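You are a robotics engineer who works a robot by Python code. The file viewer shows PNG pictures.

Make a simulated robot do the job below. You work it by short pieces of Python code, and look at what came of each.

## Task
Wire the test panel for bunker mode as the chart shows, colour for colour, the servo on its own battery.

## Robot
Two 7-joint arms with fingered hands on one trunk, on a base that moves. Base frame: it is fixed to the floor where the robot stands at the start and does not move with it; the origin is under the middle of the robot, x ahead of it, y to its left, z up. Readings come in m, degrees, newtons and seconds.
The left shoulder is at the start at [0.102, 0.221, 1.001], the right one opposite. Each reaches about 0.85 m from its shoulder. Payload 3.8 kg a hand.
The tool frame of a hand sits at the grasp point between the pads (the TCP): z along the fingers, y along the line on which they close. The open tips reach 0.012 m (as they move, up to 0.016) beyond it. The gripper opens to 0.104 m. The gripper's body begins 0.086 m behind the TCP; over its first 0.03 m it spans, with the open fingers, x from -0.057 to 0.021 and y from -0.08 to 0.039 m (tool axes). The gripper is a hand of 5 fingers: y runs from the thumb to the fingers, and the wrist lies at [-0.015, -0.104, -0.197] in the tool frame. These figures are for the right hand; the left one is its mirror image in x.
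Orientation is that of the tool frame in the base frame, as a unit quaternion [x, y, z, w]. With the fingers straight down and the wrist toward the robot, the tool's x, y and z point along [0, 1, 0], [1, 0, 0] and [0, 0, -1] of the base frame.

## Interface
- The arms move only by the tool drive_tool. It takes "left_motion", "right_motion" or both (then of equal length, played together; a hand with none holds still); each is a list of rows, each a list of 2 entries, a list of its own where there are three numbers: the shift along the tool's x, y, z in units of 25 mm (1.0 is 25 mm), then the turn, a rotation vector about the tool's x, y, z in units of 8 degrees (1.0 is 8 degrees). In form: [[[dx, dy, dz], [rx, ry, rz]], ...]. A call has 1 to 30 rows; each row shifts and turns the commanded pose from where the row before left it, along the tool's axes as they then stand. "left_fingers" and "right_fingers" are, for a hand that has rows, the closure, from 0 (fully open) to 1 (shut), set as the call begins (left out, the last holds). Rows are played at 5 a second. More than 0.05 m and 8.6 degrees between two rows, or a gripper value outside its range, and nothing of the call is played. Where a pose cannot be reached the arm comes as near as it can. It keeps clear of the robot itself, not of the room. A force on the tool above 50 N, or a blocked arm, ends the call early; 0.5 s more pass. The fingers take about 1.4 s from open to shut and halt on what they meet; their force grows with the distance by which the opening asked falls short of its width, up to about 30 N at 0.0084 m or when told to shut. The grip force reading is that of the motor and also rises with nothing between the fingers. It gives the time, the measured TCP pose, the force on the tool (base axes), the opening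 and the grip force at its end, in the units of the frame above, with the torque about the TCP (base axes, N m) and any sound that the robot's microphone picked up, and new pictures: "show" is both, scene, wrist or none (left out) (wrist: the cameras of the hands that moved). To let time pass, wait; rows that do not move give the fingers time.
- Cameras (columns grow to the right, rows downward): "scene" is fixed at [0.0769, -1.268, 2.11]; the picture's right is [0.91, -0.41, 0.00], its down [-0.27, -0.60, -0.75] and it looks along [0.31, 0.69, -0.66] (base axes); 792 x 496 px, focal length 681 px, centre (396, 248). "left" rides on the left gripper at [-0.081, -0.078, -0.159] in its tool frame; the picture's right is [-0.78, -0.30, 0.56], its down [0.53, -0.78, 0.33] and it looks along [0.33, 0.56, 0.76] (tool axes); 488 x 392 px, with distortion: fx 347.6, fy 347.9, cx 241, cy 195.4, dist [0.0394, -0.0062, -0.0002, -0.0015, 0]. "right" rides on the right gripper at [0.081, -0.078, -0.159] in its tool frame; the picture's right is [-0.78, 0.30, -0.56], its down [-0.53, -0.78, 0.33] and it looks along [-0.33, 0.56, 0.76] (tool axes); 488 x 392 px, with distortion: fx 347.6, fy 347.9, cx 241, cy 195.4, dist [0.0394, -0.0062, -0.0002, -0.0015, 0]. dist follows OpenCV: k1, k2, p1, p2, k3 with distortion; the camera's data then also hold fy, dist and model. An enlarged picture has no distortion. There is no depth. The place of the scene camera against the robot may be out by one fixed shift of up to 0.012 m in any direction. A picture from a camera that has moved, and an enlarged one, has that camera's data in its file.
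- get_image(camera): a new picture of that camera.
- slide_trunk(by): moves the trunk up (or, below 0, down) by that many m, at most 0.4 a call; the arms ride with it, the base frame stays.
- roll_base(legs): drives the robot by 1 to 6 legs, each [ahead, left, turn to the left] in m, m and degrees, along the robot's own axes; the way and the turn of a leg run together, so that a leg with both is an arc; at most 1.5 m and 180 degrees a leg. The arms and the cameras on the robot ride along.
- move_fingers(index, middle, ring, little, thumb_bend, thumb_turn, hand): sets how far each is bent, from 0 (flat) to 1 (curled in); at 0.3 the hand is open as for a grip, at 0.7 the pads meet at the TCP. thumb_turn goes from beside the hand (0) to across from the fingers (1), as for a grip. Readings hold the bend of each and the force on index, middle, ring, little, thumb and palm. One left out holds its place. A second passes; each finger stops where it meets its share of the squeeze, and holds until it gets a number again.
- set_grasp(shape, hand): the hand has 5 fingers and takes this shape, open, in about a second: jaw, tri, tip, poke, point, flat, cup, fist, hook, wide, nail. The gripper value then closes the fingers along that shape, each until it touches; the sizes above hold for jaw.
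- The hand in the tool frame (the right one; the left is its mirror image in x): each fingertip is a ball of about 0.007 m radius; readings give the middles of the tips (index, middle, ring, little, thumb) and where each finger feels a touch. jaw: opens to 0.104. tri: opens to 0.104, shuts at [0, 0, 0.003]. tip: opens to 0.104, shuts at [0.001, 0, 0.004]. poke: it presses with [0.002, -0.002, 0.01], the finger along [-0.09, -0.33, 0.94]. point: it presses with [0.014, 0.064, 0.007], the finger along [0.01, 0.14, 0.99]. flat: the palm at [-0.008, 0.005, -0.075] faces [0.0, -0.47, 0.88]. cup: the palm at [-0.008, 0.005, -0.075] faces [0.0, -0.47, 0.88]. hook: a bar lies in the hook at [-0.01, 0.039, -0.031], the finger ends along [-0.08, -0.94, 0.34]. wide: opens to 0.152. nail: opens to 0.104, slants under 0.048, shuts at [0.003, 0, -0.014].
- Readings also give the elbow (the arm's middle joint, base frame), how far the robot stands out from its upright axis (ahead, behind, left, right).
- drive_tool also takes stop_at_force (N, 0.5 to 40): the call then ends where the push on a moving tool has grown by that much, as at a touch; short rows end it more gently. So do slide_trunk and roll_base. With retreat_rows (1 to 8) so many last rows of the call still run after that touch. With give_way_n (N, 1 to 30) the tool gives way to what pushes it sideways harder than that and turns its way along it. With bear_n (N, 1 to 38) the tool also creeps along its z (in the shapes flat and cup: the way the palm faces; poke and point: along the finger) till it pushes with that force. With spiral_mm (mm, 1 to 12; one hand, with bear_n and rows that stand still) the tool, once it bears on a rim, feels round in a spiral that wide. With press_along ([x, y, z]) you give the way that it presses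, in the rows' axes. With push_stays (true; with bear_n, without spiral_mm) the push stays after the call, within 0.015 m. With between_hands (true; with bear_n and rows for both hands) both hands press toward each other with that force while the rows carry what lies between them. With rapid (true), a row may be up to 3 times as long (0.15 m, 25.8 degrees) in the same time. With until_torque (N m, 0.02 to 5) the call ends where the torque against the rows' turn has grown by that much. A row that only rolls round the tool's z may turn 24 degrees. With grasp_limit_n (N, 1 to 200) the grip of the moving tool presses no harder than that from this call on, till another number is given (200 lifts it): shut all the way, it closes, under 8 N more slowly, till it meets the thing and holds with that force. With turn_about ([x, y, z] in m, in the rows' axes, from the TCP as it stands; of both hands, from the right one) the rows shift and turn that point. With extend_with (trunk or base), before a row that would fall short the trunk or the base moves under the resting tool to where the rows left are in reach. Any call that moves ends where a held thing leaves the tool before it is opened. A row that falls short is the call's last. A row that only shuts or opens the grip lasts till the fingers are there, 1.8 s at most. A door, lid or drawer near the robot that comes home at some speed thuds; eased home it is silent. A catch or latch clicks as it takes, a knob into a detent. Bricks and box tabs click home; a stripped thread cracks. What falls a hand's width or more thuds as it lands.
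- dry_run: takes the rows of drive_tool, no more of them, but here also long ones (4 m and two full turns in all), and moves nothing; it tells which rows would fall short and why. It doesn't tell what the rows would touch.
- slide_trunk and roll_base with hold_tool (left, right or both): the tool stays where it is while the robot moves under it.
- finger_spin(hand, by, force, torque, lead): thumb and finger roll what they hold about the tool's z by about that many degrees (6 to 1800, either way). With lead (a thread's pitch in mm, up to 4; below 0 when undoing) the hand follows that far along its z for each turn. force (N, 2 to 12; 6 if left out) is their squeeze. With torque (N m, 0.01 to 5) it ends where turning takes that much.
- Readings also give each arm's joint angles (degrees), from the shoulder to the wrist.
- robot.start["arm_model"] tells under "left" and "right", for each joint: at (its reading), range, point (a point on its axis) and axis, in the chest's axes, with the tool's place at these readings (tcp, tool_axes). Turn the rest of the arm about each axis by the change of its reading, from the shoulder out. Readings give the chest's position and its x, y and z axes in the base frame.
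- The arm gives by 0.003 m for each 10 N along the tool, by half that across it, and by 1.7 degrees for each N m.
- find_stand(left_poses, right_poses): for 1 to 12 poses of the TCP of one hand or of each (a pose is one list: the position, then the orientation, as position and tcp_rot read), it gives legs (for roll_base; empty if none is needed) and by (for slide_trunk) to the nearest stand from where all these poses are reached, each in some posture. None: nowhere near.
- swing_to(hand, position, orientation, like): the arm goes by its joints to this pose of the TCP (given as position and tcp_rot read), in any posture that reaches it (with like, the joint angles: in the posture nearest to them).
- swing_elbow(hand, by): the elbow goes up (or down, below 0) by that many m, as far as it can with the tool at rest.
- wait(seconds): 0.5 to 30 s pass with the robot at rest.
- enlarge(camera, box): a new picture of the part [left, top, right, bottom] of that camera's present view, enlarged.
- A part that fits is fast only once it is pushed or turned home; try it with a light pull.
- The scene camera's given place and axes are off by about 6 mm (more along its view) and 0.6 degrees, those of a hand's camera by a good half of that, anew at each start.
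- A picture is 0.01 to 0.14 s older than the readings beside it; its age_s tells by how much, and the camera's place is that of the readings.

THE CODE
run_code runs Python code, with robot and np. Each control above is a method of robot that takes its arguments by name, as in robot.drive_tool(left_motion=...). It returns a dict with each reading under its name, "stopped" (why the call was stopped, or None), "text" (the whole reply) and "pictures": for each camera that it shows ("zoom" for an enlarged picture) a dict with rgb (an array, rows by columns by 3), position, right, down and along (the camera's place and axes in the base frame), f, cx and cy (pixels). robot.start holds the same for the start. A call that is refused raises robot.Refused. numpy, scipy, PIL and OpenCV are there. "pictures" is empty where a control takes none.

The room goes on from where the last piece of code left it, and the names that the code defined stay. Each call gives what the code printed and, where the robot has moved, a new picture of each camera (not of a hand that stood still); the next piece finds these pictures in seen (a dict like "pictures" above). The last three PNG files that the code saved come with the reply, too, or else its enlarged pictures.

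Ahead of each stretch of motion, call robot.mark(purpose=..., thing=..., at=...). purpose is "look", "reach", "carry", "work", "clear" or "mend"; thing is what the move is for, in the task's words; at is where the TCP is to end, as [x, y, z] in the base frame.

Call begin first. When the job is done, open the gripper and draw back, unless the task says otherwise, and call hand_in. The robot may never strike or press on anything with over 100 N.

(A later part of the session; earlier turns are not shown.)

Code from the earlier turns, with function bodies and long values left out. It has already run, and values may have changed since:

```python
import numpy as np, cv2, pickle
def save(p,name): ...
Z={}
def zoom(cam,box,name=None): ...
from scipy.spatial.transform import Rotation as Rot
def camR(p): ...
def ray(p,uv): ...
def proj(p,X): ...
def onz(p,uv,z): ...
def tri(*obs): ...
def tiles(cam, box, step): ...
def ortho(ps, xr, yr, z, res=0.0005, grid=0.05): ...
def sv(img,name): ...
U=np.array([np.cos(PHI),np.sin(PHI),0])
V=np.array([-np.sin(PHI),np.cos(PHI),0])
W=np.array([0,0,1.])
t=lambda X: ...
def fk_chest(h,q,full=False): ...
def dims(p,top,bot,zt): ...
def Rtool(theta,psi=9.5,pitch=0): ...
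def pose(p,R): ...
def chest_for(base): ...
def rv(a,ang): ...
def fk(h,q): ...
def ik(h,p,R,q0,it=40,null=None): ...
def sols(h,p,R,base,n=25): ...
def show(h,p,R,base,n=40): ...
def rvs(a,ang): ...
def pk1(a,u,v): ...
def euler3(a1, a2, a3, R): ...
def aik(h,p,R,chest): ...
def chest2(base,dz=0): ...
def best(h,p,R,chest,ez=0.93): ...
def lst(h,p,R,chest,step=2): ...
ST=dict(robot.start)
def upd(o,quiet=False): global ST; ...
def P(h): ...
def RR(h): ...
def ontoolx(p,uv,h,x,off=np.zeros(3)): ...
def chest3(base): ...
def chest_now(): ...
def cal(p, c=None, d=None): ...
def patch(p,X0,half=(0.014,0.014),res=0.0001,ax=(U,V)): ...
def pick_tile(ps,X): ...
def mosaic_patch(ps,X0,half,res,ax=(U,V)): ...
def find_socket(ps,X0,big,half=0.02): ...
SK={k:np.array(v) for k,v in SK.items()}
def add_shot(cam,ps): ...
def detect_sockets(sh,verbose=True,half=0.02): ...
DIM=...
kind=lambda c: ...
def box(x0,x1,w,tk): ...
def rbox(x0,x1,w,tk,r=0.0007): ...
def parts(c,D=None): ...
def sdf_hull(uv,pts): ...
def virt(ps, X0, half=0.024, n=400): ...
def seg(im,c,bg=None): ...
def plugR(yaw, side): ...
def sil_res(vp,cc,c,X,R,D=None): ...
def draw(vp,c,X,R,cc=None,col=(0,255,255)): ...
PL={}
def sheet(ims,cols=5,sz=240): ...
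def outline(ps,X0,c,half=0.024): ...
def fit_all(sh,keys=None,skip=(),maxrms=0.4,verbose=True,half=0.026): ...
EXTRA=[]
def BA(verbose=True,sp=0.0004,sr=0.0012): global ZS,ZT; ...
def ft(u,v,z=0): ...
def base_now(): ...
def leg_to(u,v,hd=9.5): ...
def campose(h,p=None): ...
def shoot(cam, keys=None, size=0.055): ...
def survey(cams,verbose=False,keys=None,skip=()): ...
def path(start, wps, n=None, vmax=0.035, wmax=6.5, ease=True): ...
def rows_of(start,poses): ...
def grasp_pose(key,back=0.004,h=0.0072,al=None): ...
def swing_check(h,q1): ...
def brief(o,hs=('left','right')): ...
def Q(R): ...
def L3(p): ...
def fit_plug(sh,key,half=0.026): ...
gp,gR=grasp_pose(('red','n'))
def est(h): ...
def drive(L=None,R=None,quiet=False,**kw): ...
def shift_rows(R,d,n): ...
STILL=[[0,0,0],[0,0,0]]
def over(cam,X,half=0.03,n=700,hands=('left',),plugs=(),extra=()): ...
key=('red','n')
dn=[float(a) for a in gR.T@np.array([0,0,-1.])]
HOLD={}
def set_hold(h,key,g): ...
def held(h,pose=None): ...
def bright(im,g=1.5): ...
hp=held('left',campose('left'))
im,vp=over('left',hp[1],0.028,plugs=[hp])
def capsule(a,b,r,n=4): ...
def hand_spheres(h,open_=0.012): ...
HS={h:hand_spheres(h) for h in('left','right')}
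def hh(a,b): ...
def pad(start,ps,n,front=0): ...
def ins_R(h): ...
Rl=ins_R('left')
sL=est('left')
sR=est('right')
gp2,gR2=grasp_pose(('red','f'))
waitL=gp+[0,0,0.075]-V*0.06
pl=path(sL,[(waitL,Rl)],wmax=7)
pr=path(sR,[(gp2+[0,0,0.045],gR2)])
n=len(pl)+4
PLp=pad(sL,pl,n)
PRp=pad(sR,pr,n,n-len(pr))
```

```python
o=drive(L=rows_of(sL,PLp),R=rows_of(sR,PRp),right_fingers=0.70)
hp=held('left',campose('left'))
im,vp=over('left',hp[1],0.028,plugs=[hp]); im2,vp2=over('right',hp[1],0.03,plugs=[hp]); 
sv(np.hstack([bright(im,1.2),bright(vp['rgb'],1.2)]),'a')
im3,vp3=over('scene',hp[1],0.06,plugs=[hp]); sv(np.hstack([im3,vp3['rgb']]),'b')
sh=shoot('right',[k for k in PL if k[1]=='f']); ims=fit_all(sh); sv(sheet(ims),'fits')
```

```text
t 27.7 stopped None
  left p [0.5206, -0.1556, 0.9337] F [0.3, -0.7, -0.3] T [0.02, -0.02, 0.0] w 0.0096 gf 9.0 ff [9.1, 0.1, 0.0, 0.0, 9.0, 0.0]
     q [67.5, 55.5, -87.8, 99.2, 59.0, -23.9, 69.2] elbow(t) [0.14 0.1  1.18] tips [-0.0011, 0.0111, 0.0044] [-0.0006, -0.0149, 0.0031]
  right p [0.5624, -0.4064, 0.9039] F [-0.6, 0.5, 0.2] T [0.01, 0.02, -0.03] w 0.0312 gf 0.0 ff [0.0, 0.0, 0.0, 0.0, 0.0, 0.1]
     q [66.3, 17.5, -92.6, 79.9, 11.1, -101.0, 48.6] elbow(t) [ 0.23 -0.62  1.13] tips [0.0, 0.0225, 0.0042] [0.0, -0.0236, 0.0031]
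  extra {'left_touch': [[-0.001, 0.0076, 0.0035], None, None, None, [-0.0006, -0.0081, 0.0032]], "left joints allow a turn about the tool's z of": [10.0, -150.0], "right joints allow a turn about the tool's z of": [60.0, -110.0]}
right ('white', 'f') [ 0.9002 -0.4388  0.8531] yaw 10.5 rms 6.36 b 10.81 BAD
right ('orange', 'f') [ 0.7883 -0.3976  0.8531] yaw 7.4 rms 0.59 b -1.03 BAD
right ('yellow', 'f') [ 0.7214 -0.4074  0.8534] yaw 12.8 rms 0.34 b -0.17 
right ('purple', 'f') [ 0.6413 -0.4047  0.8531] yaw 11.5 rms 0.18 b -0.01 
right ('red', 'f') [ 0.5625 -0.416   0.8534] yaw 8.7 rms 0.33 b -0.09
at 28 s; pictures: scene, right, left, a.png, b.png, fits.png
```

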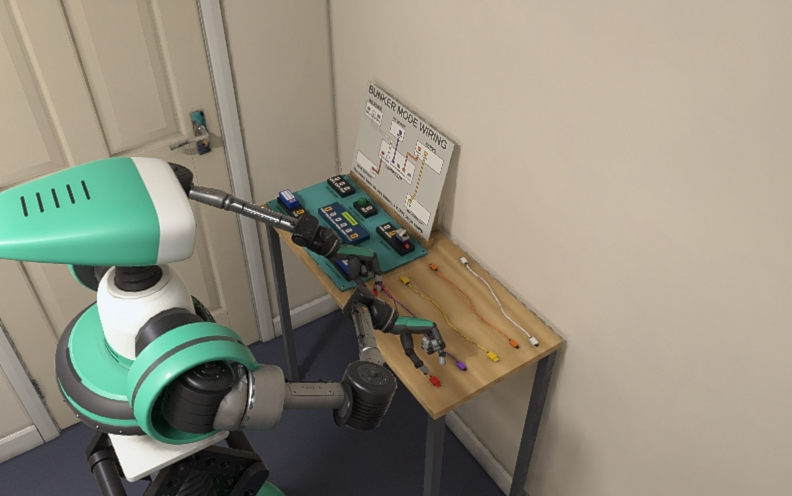

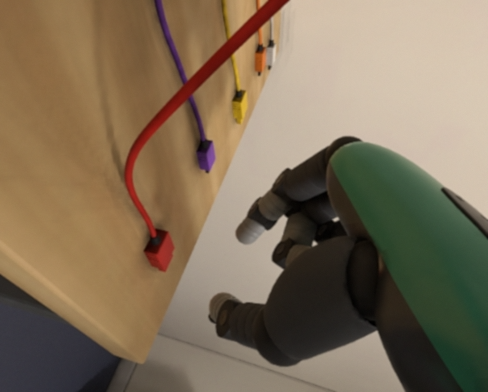

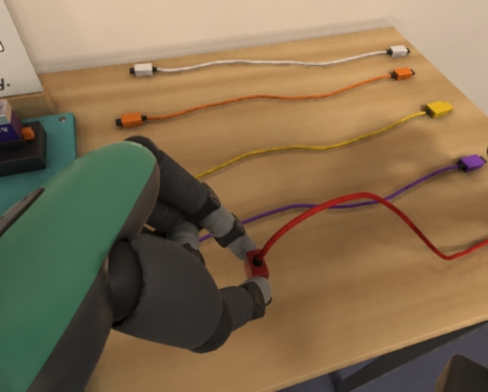

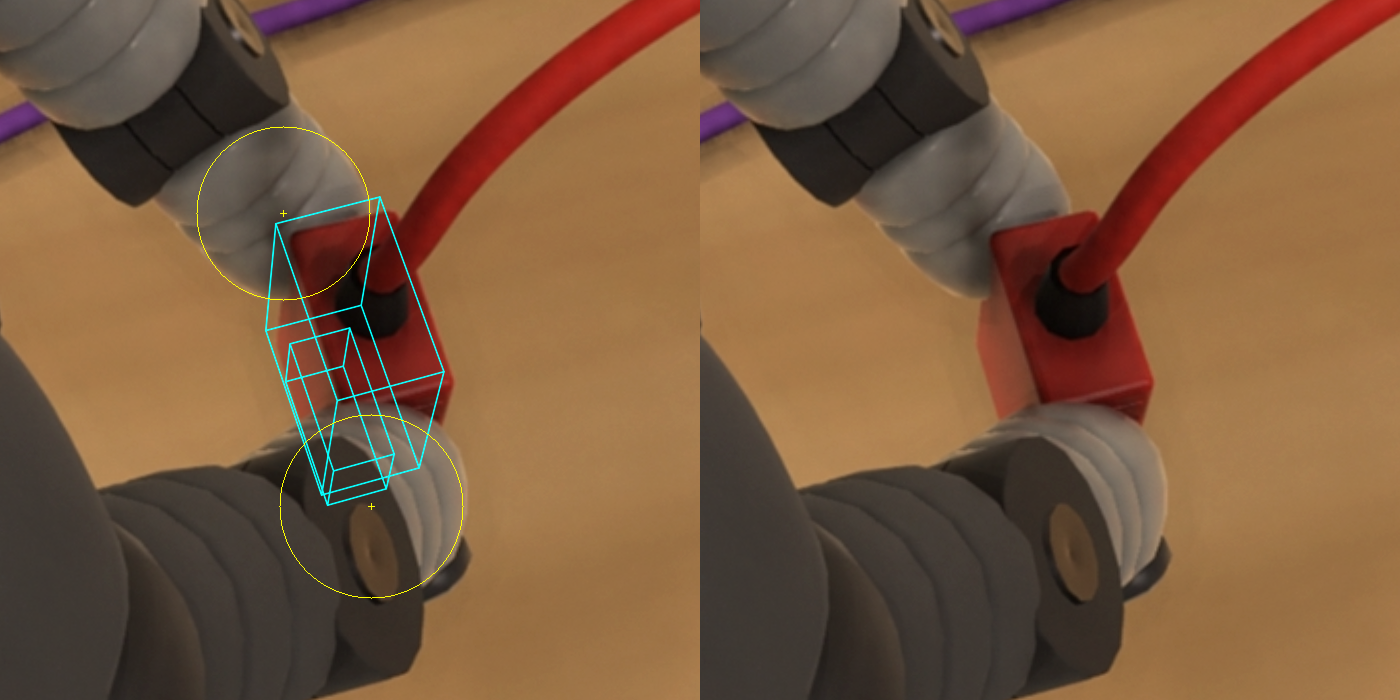

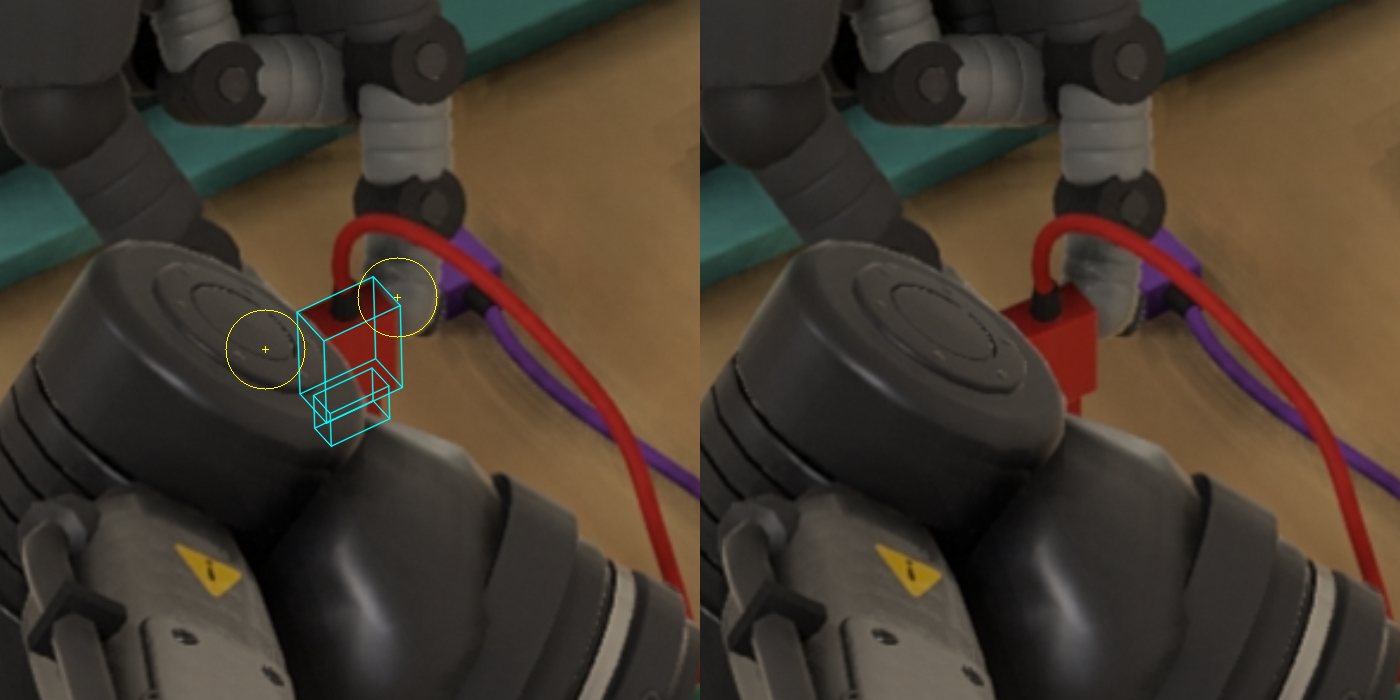

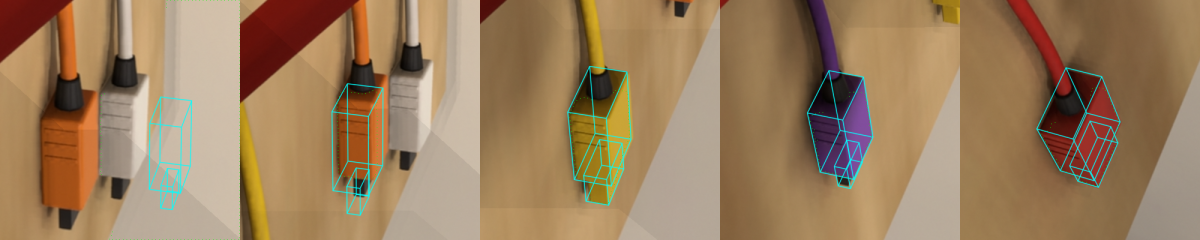

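```python
sh=shoot('left',[k for k in PL if k[0]!='red' and k not in(('purple','n'),('yellow','n'))]); ims=fit_all(sh)
EXTRA[:]=[lambda zs,zt,L,idx:(zs-zt-0.026)/0.001]
BA(sp=0.0007,sr=0.0015)
for k in PL: print(k,PL[k][0],round(PL[k][1],1))
HG=0.0080
key=('red','f'); gp2,gR2=grasp_pose(key,h=HG); print(gp2)
robot.mark(purpose='reach',thing='red lead, far plug',at=L3(gp2))
s0=est('right'); ps=path(s0,[(gp2+[0,0,0.0012],gR2)],vmax=0.016)
o=drive(R=rows_of(s0,ps)); print((est('right')[0]-gp2)*1e3)
im,vp=over('right',PL[key][0],0.033,hands=('right',),plugs=[('red',PL[key][0],plugR(PL[key][1],'f'))])
sv(np.hstack([bright(im),bright(vp['rgb'])]),'a')
```

```text
left ('white', 'n') [ 0.8248 -0.0773  0.8531] yaw 2.9 rms 0.14 b 0.02 
left ('white', 'f') [ 0.8383 -0.4078  0.8531] yaw 3.1 rms 0.12 b 0.02 
left ('orange', 'n') [ 0.7358 -0.0677  0.8531] yaw 9.6 rms 0.11 b 0.09 
left ('orange', 'f') [ 0.7897 -0.3934  0.8531] yaw 10.0 rms 0.14 b 0.01 
left ('yellow', 'f') [ 0.7207 -0.4052  0.8534] yaw 13.7 rms 0.13 b 0.04 
left ('purple', 'f') [ 0.6405 -0.4025  0.8531] yaw 12.0 rms 0.15 b -0.03 
scene [ -3.8   6.2 -11.8] [-0.23 -0.34  0.05] sd [2.8 1.6 2.4]
left [ 1.3 -3.1  1. ] [0.14 0.22 0.01] sd [0.9 1.6 1.3]
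right [-2.6 -2.1  1.4] [ 0.18 -0.15 -0.1 ] sd [1.2 1.7 1.4]
ZS 0.8760 (0.7) ZT 0.8494 (0.7) xy sd [2.2 1.1 2.1 0.9]
rms [0.2, 0.3, 0.3, 0.3, 0.3, 0.3, 0.4, 0.4, 0.7, 0.2, 0.3, 0.3]
shot err mm [0.5 0.3 1.1 0.1 0.6 0.1 0.7 0.1 0.4 0.1]
('white', 'n') [ 0.8234 -0.0774  0.8534] 2.7
('white', 'f') [ 0.8374 -0.4078  0.8534] 2.4
('orange', 'n') [ 0.7349 -0.0676  0.8534] 9.4
('orange', 'f') [ 0.789  -0.3937  0.8534] 9.5
('yellow', 'n') [ 0.6415 -0.0845  0.8536] 14.4
('yellow', 'f') [ 0.7203 -0.4058  0.8536] 14.2
('purple', 'n') [ 0.5724 -0.0787  0.8534] 12.0
('purple', 'f') [ 0.64   -0.4029  0.8534] 12.0
('red', 'n') [ 0.5089 -0.0886  0.8536] 9.6
('red', 'f') [ 0.5621 -0.4149  0.8536] 9.6
[ 0.5609 -0.4078  0.8598]
t 29.1 stopped None
  right p [0.5611, -0.4086, 0.8587] F [0.4, -1.3, 1.0] T [-0.05, -0.06, -0.01] w 0.0312 gf 0.1 ff [0.3, 0.0, 0.1, 0.1, 0.1, 0.0]
     q [62.4, 14.7, -93.7, 73.0, 8.7, -96.9, 51.2] elbow(t) [ 0.22 -0.61  1.11] tips [0.0, 0.0225, 0.0042] [0.0, -0.0236, 0.0031]
  extra {'left_touch': [[-0.0006, 0.0071, 0.0037], None, None, None, [0.0, -0.0085, 0.0026]], "right joints allow a turn about the tool's z of": [50.0, -100.0]}
[-0.921  -1.1236  0.0601]
at 29 s; pictures: scene, right, a.png
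```

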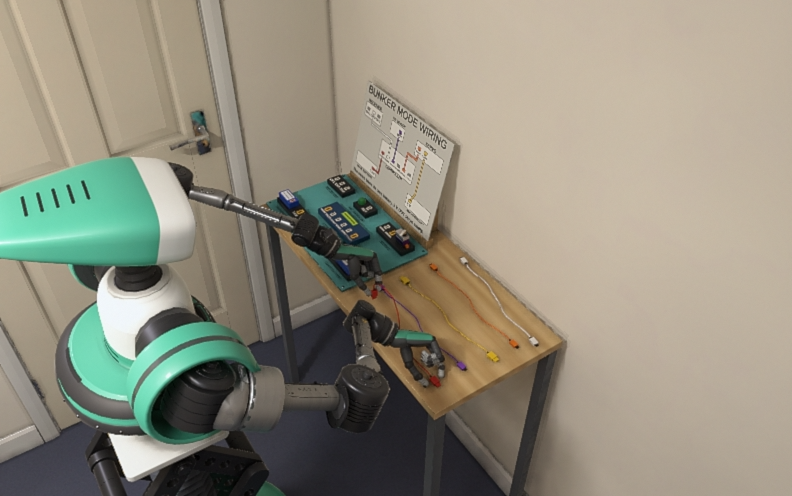

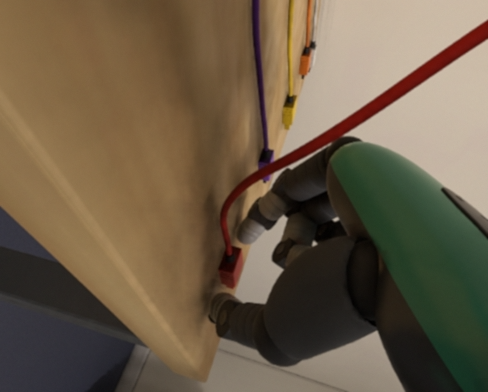

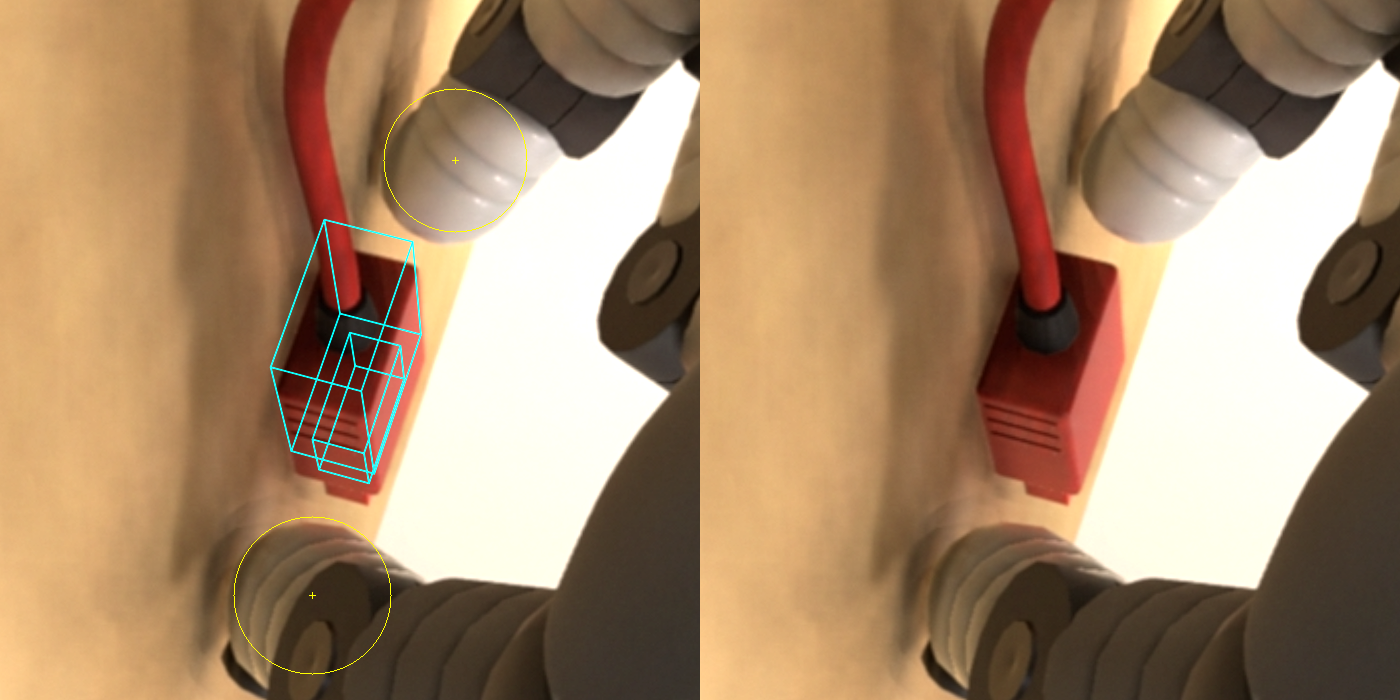

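```python
dn=[float(a) for a in gR2.T@np.array([0,0,-1.])]
o=drive(R=[STILL]*5,right_fingers=1.0,bear_n=3,press_along=dn,grasp_limit_n=14)
print((est('right')[0]-gp2)*1e3)
set_hold('right',key,(gp2,gR2))
robot.mark(purpose='carry',thing='red lead',at=L3(SK['74']+[0,0,0.018]))
o=drive(R=shift_rows(gR2,[0,0,0.024],3))
hp=held('right',campose('right'))
im,vp=over('right',hp[1],0.028,hands=('right',),plugs=[hp])
sv(np.hstack([bright(im,1.3),bright(vp['rgb'],1.3)]),'a')
```

```text
t 31.0 stopped None
  right p [0.5613, -0.4083, 0.8591] F [0.7, 1.1, 3.4] T [-0.02, -0.04, 0.01] w 0.0087 gf 14.2 ff [16.4, 0.0, 0.0, 0.0, 13.0, 0.0]
     q [62.4, 14.7, -93.8, 72.9, 8.5, -96.9, 51.3] elbow(t) [ 0.22 -0.61  1.11] tips [0.0013, 0.0123, 0.0052] [0.0005, -0.0122, 0.0023]
  extra {'left_mean force': [0.02, -0.17, 0.06], 'left_touch': [[-0.0018, 0.0074, 0.0044], None, None, None, [-0.0003, -0.0088, 0.0029]], 'right_mean force': [1.46, 0.02, 3.66], 'right_touch': [[0.0002, 0.0087, 0.0062], None, None, None, [0.0008, -0.0081, 0.0025]], "right joints allow a turn about the tool's z of": [50.0, -100.0]}
[ 0.3016 -0.5465  0.7473]
t 32.1 stopped None
  right p [0.5604, -0.4079, 0.8831] F [-0.6, 0.5, -0.6] T [-0.03, -0.02, -0.01] w 0.0073 gf 5.6 ff [6.9, 0.0, 0.0, 0.0, 6.8, 0.1]
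     q [64.0, 16.1, -92.5, 76.6, 9.4, -99.5, 49.2] elbow(t) [ 0.22 -0.62  1.12] tips [0.0013, 0.0123, 0.0052] [-0.0003, -0.0142, 0.0035]
  extra {'left_touch': [[-0.0008, 0.007, 0.0039], None, None, None, [0.0002, -0.0089, 0.0032]], 'right_touch': [[0.0009, 0.0069, 0.0057], None, None, None, [0.0002, -0.0094, 0.0031]], "right joints allow a turn about the tool's z of": [60.0, -110.0]}
at 32 s; pictures: scene, right, a.png
```

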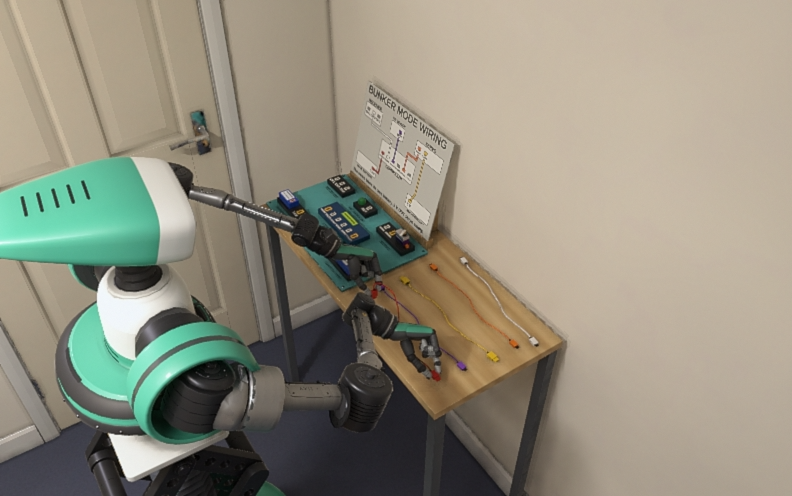

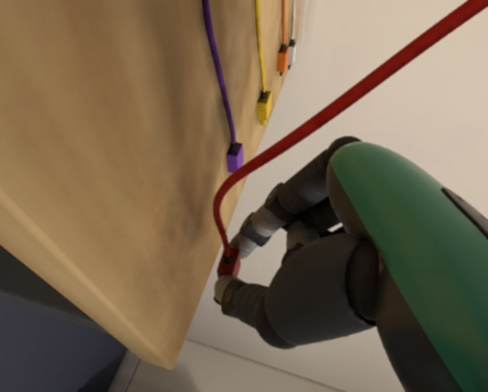

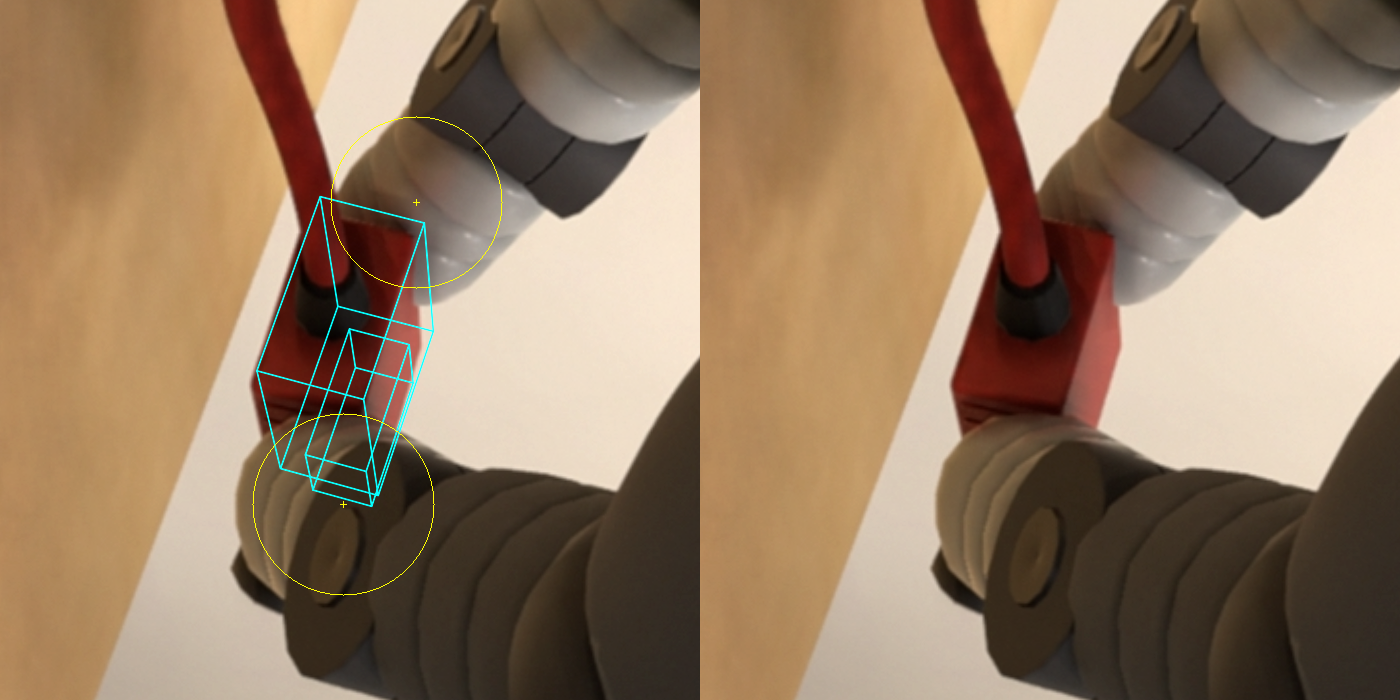

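```python
sc=cal(robot.get_image(camera='scene')['pictures']['scene'],'scene')
def onv(p,uv,v):
    o,d=ray(p,uv); o=t(o);d=t(d); return o+d*(v-o[1])/d[1]
print('handle plate',onv(sc,(202,133),0.565),'lever',onv(sc,(172,147),0.51))
print('door bottom',t(onz(cal(Z['w3'],'scene'),(90,408),0)),t(onz(cal(Z['w3'],'scene'),(440,252),0)))
print('wall',t(onz(cal(Z['w1'],'scene'),(225,308),0)),t(onz(cal(Z['w1'],'scene'),(385,492),0)),t(onz(cal(Z['w2'],'right'),(195,284),0)))
for k in SK: print(k,t(SK[k]))
def stand_table(poses,us,vs,hds):
    res=[]
    for u in us:
        for v in vs:
            for hd in hds:
                ch=chest3((*ft(u,v)[:2],9.5+hd)); ms=[];ev=-1;q4=180
                for h,p,R in poses:
                    Qs,EL,mg=aik(h,p,R,ch); k=(Qs[:,1]<85)&(Qs[:,5]<0)&(Qs[:,2]<0)
                    if not k.any(): ms.append(-1); continue
                    ms.append(mg[k].max()); q4=min(q4,Qs[0,3])
                    if h=='left': ev=max(ev,(EL[k]@V).max())
                res.append((min(ms),u,v,hd,ev,q4,np.round(ms)))
    return res
poses=[('left',SK['CPOW']+[0,0,0.018],Rtool(38)),('right',SK['74']+[0,0,0.018],Rtool(-38)),('right',SK['74']+[0,0,0.08]-V*0.25,Rtool(-38))]
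res=stand_table(poses,[-0.05,0,0.05],[-0.15,-0.1,-0.05,0],[0,10,20])
for r in sorted(res,key=lambda r:-r[0])[:22]: print('m %.0f u %.2f v %.2f hd %d elbow v %.2f q4 %.0f'%r[:6],r[6])
```

```text
handle plate [0.3753 0.565  1.0097] lever [0.2643 0.51   1.0272]
door bottom [-0.3433  0.5645  0.    ] [0.6376 0.5477 0.    ]
wall [ 0.8265 -0.1675  0.    ] [ 0.8302 -0.4959  0.    ] [ 0.8281 -1.008   0.    ]
CH2 [0.6893 0.2635 0.876 ]
OUT [0.6927 0.1105 0.876 ]
SIG [0.6884 0.0065 0.876 ]
SPOW [ 0.6883 -0.0255  0.876 ]
6V [ 0.5123 -0.0089  0.876 ]
74 [0.5131 0.2072 0.876 ]
CPOW [0.589  0.1739 0.876 ]
RADIO [0.5888 0.1439 0.876 ]
SENSOR [0.5887 0.1139 0.876 ]
SERVO [0.5886 0.0539 0.876 ]
CH1 [0.6894 0.2936 0.876 ]
CH3 [0.6892 0.2335 0.876 ]
SPARE [0.5886 0.0839 0.876 ]
5V [0.5885 0.0239 0.876 ]
m 38 u -0.05 v 0.00 hd 10 elbow v 0.35 q4 45 [43. 38. 39.]
m 30 u 0.00 v -0.05 hd 10 elbow v 0.37 q4 63 [59. 32. 30.]
m 29 u 0.00 v 0.00 hd 0 elbow v 0.43 q4 74 [65. 29. 37.]
m 28 u 0.00 v 0.00 hd 10 elbow v 0.40 q4 67 [58. 41. 28.]
m 28 u -0.05 v -0.05 hd 10 elbow v 0.31 q4 38 [36. 28. 41.]
m 26 u 0.05 v 0.00 hd 0 elbow v 0.46 q4 86 [51. 32. 26.]
m 25 u 0.00 v -0.10 hd 20 elbow v 0.27 q4 34 [32. 35. 25.]
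m 24 u 0.05 v -0.10 hd 10 elbow v 0.36 q4 73 [68. 24. 24.]
m 23 u -0.05 v 0.00 hd 0 elbow v 0.39 q4 60 [61. 23. 49.]
m 22 u 0.05 v -0.05 hd 0 elbow v 0.42 q4 76 [55. 22. 28.]
m 22 u 0.00 v -0.05 hd 20 elbow v 0.32 q4 45 [42. 45. 22.]
m 21 u 0.00 v -0.10 hd 10 elbow v 0.32 q4 56 [54. 21. 34.]
m 21 u 0.05 v -0.15 hd 20 elbow v 0.28 q4 51 [49. 25. 21.]
m 21 u 0.00 v 0.00 hd 20 elbow v 0.36 q4 50 [40. 50. 21.]
m 20 u 0.05 v -0.05 hd 10 elbow v 0.40 q4 79 [65. 34. 20.]
m 18 u 0.00 v -0.05 hd 0 elbow v 0.39 q4 63 [68. 18. 39.]
m 18 u 0.05 v 0.00 hd 10 elbow v 0.44 q4 83 [61. 44. 18.]
m 16 u 0.05 v -0.10 hd 20 elbow v 0.33 q4 60 [55. 36. 16.]
m 15 u -0.05 v -0.10 hd 10 elbow v 0.24 q4 25 [23. 15. 45.]
m 13 u 0.05 v -0.05 hd 20 elbow v 0.37 q4 66 [55. 46. 13.]
m 12 u 0.05 v -0.15 hd 10 elbow v 0.31 q4 58 [65. 12. 29.]
m 12 u -0.05 v -0.05 hd 0 elbow v 0.36 q4 45 [56. 12. 51.]
at 32 s; pictures: none, as the robot has not moved
```

```python
def base_T(b):
    return np.array([b[0],b[1],0.]),Rot.from_euler('z',b[2],degrees=True).as_matrix()
def before_roll(pose_,stand):
    p0,R0=base_T(base_now()); p1,R1=base_T((*ft(stand[0],stand[1])[:2],9.5+stand[2]))
    return p0+R0@R1.T@(pose_[0]-p1),R0@R1.T@pose_[1]
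def tip_len(c): D=DIM[kind(c)]; return D['L']/2+D['tl']
def ins_pose(h,sk,gap):
    # tool pose with the tongue's tip 'gap' above the socket's mouth
    R=ins_R(h); Xp=SK[sk]+W*(gap+tip_len(HOLD[h]['c'])); return Xp-R@HOLD[h]['p'],R
stand=(0.0,-0.03,10)
aL=ins_pose('left','CPOW',0.055); aR=(ft(0.44,-0.005,0.965),ins_R('right'))
bL=before_roll(aL,stand); bR=before_roll(aR,stand); print(t(aL[0]),t(bL[0]),t(bR[0]),np.linalg.norm(aL[0]-aR[0]))
sL=est('left'); sR=est('right')
pr=path(sR,[bR],wmax=7.5); pl=path(sL,[bL],n=len(pr))
print(len(pr),[round(float(hh(a,b)),3) for a,b in zip(pl,pr)]); print([round(float(np.linalg.norm(a[0]-b[0])),3) for a,b in zip(pl,pr)])
print(robot.dry_run(left_motion=rows_of(sL,pl),right_motion=rows_of(sR,pr))['text'])
```

```text
[0.589  0.1798 0.956 ] [ 0.5673 -0.2387  0.956 ] [ 0.3879 -0.3942  0.965 ] 0.2375612864241339
17 [0.065, 0.068, 0.077, 0.091, 0.104, 0.111, 0.111, 0.118, 0.13, 0.145, 0.162, 0.182, 0.195, 0.197, 0.199, 0.201, 0.202]
[0.26, 0.257, 0.251, 0.245, 0.239, 0.234, 0.23, 0.227, 0.225, 0.224, 0.224, 0.226, 0.228, 0.232, 0.235, 0.237, 0.238]
every row is in reach
left fingertips at the last pose, as now bent (base frame): [[0.61, -0.145, 0.955], [0.598, -0.099, 0.999], [0.596, -0.081, 0.993], [0.594, -0.069, 0.989], [0.584, -0.143, 0.955]]
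right fingertips at the last pose, as now bent (base frame): [[0.46, -0.322, 0.962], [0.445, -0.369, 1.006], [0.442, -0.386, 1.002], [0.441, -0.398, 0.998], [0.434, -0.323, 0.963]]
at 32 s; pictures: scene
```

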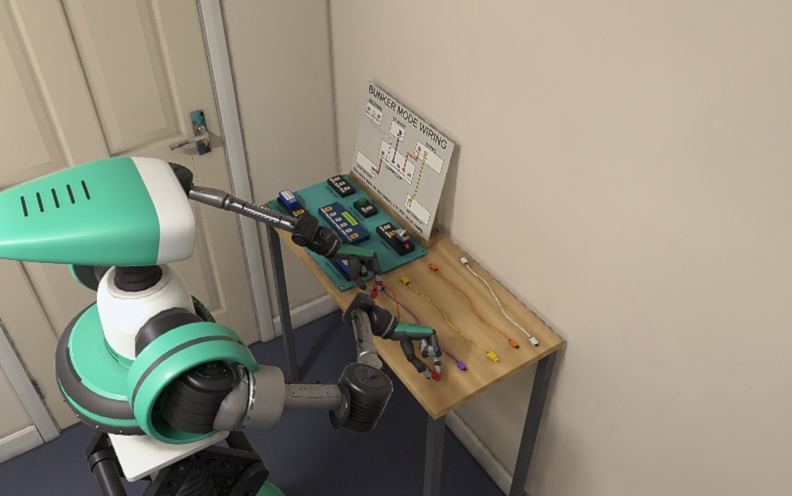

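```python
robot.mark(purpose='carry',thing='red lead',at=L3(ins_pose('left','CPOW',-0.008)[0]))
o=drive(L=rows_of(sL,pl),R=rows_of(sR,pr))
def show_holds(name='a',g=1.2,half=0.024,n=500):
    ims=[]
    for h in('left','right'):
        if h not in HOLD: continue
        hp=held(h,campose(h)); im,vp=over(h,hp[1],half,n,hands=(),plugs=[hp]); ims.append(np.vstack([bright(im,g),bright(vp['rgb'],g)]))
    sv(np.hstack(ims),name)
show_holds()
mid=(P('left')+P('right'))/2
im3,vp3=over('scene',mid,0.17,900,hands=(),plugs=[held('left'),held('right')]); sv(im3,'b')
```

```text
t 35.9 stopped None
  left p [0.5999, -0.1412, 0.9576] F [-0.1, -0.7, -0.1] T [0.05, 0.0, 0.0] w 0.0094 gf 9.4 ff [9.1, 0.1, 0.0, 0.0, 9.2, 0.1]
     q [70.3, 41.0, -80.5, 70.9, 103.4, -33.4, 16.5] elbow(t) [0.19 0.05 1.17] tips [-0.0024, 0.0119, 0.0054] [-0.0017, -0.0141, 0.003]
  right p [0.4484, -0.3243, 0.9648] F [-0.2, -0.4, 0.8] T [0.0, -0.01, -0.01] w 0.0073 gf 6.3 ff [7.0, 0.1, 0.1, 0.1, 7.1, 0.0]
     q [35.3, 53.9, -57.7, 127.1, 22.9, -52.7, 96.0] elbow(t) [ 0.09 -0.79  1.1 ] tips [0.0013, 0.0123, 0.0052] [0.0014, -0.0139, 0.0035]
  extra {'left_touch': [[-0.0005, 0.0072, 0.0039], None, None, None, [-0.0007, -0.0089, 0.0039]], 'right_touch': [[0.0009, 0.0073, 0.0048], None, None, None, [0.0012, -0.0078, 0.0028]], "left joints allow a turn about the tool's z of": [50.0, -100.0], "right joints allow a turn about the tool's z of": [110.0, -350.0]}
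at 36 s; pictures: scene, right, left, a.png, b.png
```

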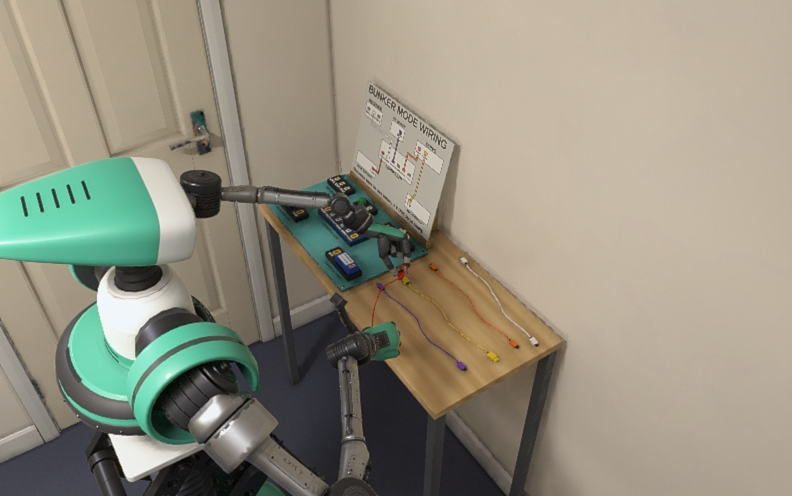

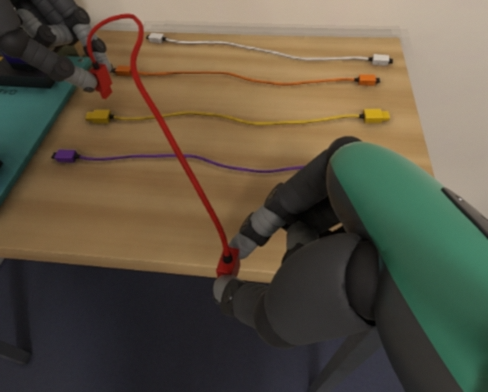

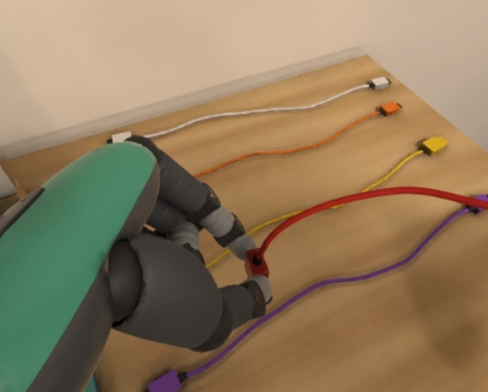

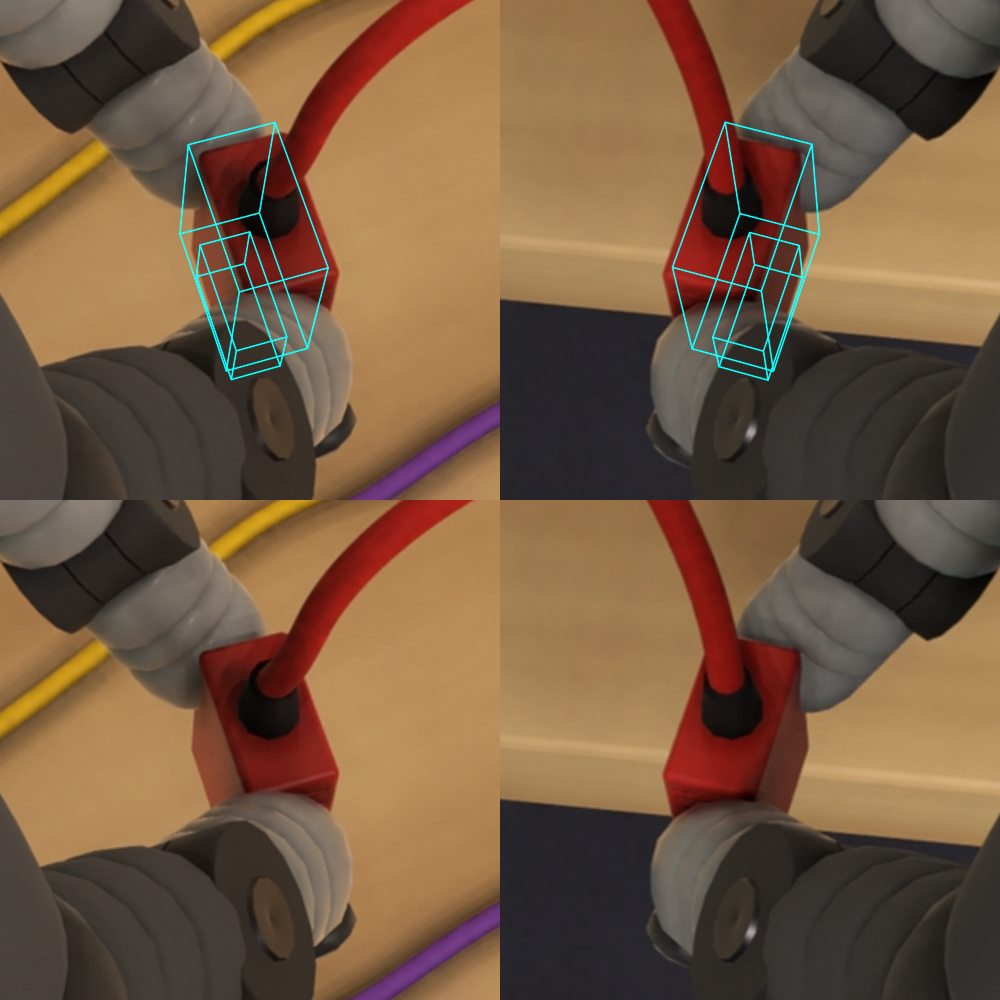

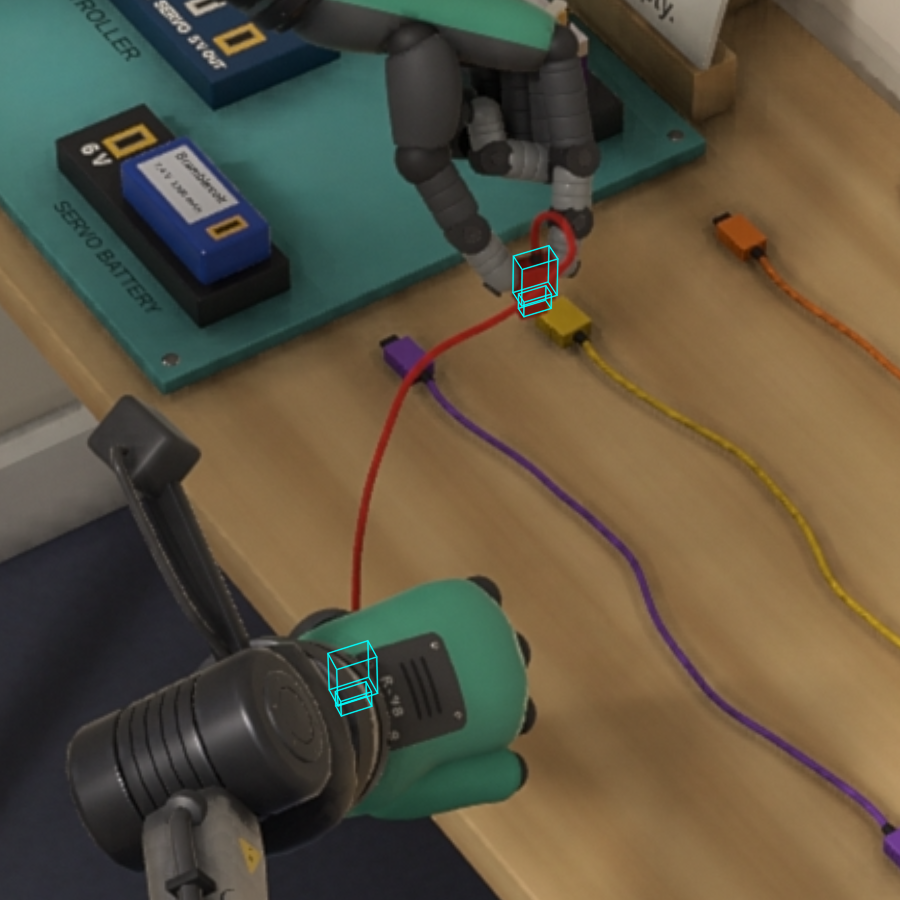

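```python
sh=shoot('right',[k for k in PL if k[0]!='red' and k!=('purple','f') and k!=('orange','n')]); fit_all(sh)
for k in [('red','n'),('red','f')]: pass
o=upd(robot.roll_base(legs=[leg_to(stand[0],stand[1],9.5+stand[2])]),True); brief(o); print(t([*base_now()[:2],0]),base_now()[2],ST['stands out'])
for h,a in(('left',aL),('right',aR)):
    p,R=est(h); print(h,t(p-a[0])*1e3,np.degrees(t(Rot.from_matrix(R@a[1].T).as_rotvec())))
for c in('left','right'):
    sh=shoot(c,list(SK)); detect_sockets(sh)
hp=held('left'); im,vp=over('right',hp[1],0.03,hands=('left',),plugs=[hp]); sv(np.hstack([bright(im,1.2),bright(vp['rgb'],1.2)]),'a')
```

```text
right ('white', 'n') [ 0.8224 -0.0772  0.8534] yaw 2.1 rms 0.12 b 0.04 
right ('white', 'f') [ 0.8359 -0.4067  0.8534] yaw 2.0 rms 0.14 b 0.03 
right ('orange', 'f') [ 0.7874 -0.3926  0.8534] yaw 9.4 rms 0.20 b -0.02 
right ('yellow', 'n') [ 0.6407 -0.0846  0.8536] yaw 14.1 rms 0.13 b 0.01 
right ('yellow', 'f') [ 0.7189 -0.4047  0.8536] yaw 13.1 rms 0.19 b 0.03 
right ('purple', 'n') [ 0.5719 -0.0786  0.8534] yaw 11.4 rms 0.15 b -0.01 
t 38.5 stopped None
  left p [0.5509, 0.2766, 0.9574] F [0.3, 1.8, -0.7] T [-0.01, 0.0, -0.01] w 0.0094 gf 9.0 ff [9.1, 0.0, 0.0, 0.1, 9.1, 0.1]
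     q [70.0, 40.9, -80.0, 70.5, 104.2, -34.1, 15.3] elbow(t) [0.17 0.39 1.17] tips [-0.0024, 0.0119, 0.0054] [-0.0017, -0.0141, 0.003]
  right p [0.435, 0.0681, 0.9645] F [0.5, 0.1, 0.7] T [-0.04, -0.03, -0.02] w 0.0073 gf 6.7 ff [7.0, 0.0, 0.1, 0.0, 6.9, 0.0]
     q [35.3, 53.9, -57.7, 127.1, 22.8, -52.7, 96.0] elbow(t) [ 0.21 -0.45  1.1 ] tips [0.0013, 0.0123, 0.0052] [0.0014, -0.0139, 0.0035]
  extra {'left_touch': [[-0.0011, 0.0078, 0.004], None, None, None, [-0.0008, -0.0097, 0.0034]], 'right_touch': [[0.0008, 0.0068, 0.0045], None, None, None, [0.0006, -0.0084, 0.0029]]}
[ 0.0013 -0.03    0.    ] 19.7 [0.674, 0.369, 0.461, 0.513]
left [-0.1192  0.7922  0.6595] [-0.1811  0.3379 -0.2345]
right [0.5445 1.2539 0.5095] [ 0.1384 -0.0405 -0.1617]
left OUT [0.6933 0.1089 0.876 ] 16.1 10.2 0.0
left SIG [0.689  0.0045 0.876 ] 16.1 10.1 0.0
left SPOW [ 0.6888 -0.0277  0.876 ] 20.2 13.2 0.0
left RADIO [0.589  0.1424 0.876 ] 16.2 10.1 0.4
left SENSOR [0.5889 0.1123 0.876 ] 16.1 10.1 0.0
left SERVO [0.5887 0.052  0.876 ] 16.1 10.1 0.0
left SPARE [0.5888 0.0821 0.876 ] 16.1 10.1 0.0
left 5V [0.5886 0.0219 0.876 ] 20.1 13.2 0.0
right OUT [0.6944 0.1125 0.876 ] 16.3 10.2 0.4
right SIG [0.6899 0.0081 0.876 ] 16.2 10.2 0.0
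right SPOW [ 0.6897 -0.024   0.876 ] 20.2 13.2 0.0
right 74 [0.5143 0.2101 0.876 ] 20.1 13.2 0.0
right CPOW [0.5904 0.1764 0.876 ] 20.2 13.2 0.0
right RADIO [0.5903 0.1463 0.876 ] 16.2 10.1 0.4
right SERVO [0.5898 0.0559 0.876 ] 16.1 10.2 0.0
right CH3 [0.691 0.236 0.876] 16.1 10.1 0.4
right SPARE [0.5899 0.086  0.876 ] 16.2 10.1 0.0
right 5V [0.5897 0.0258 0.876 ] 20.1 13.2 0.0
at 38 s; pictures: scene, right, left, a.png
```

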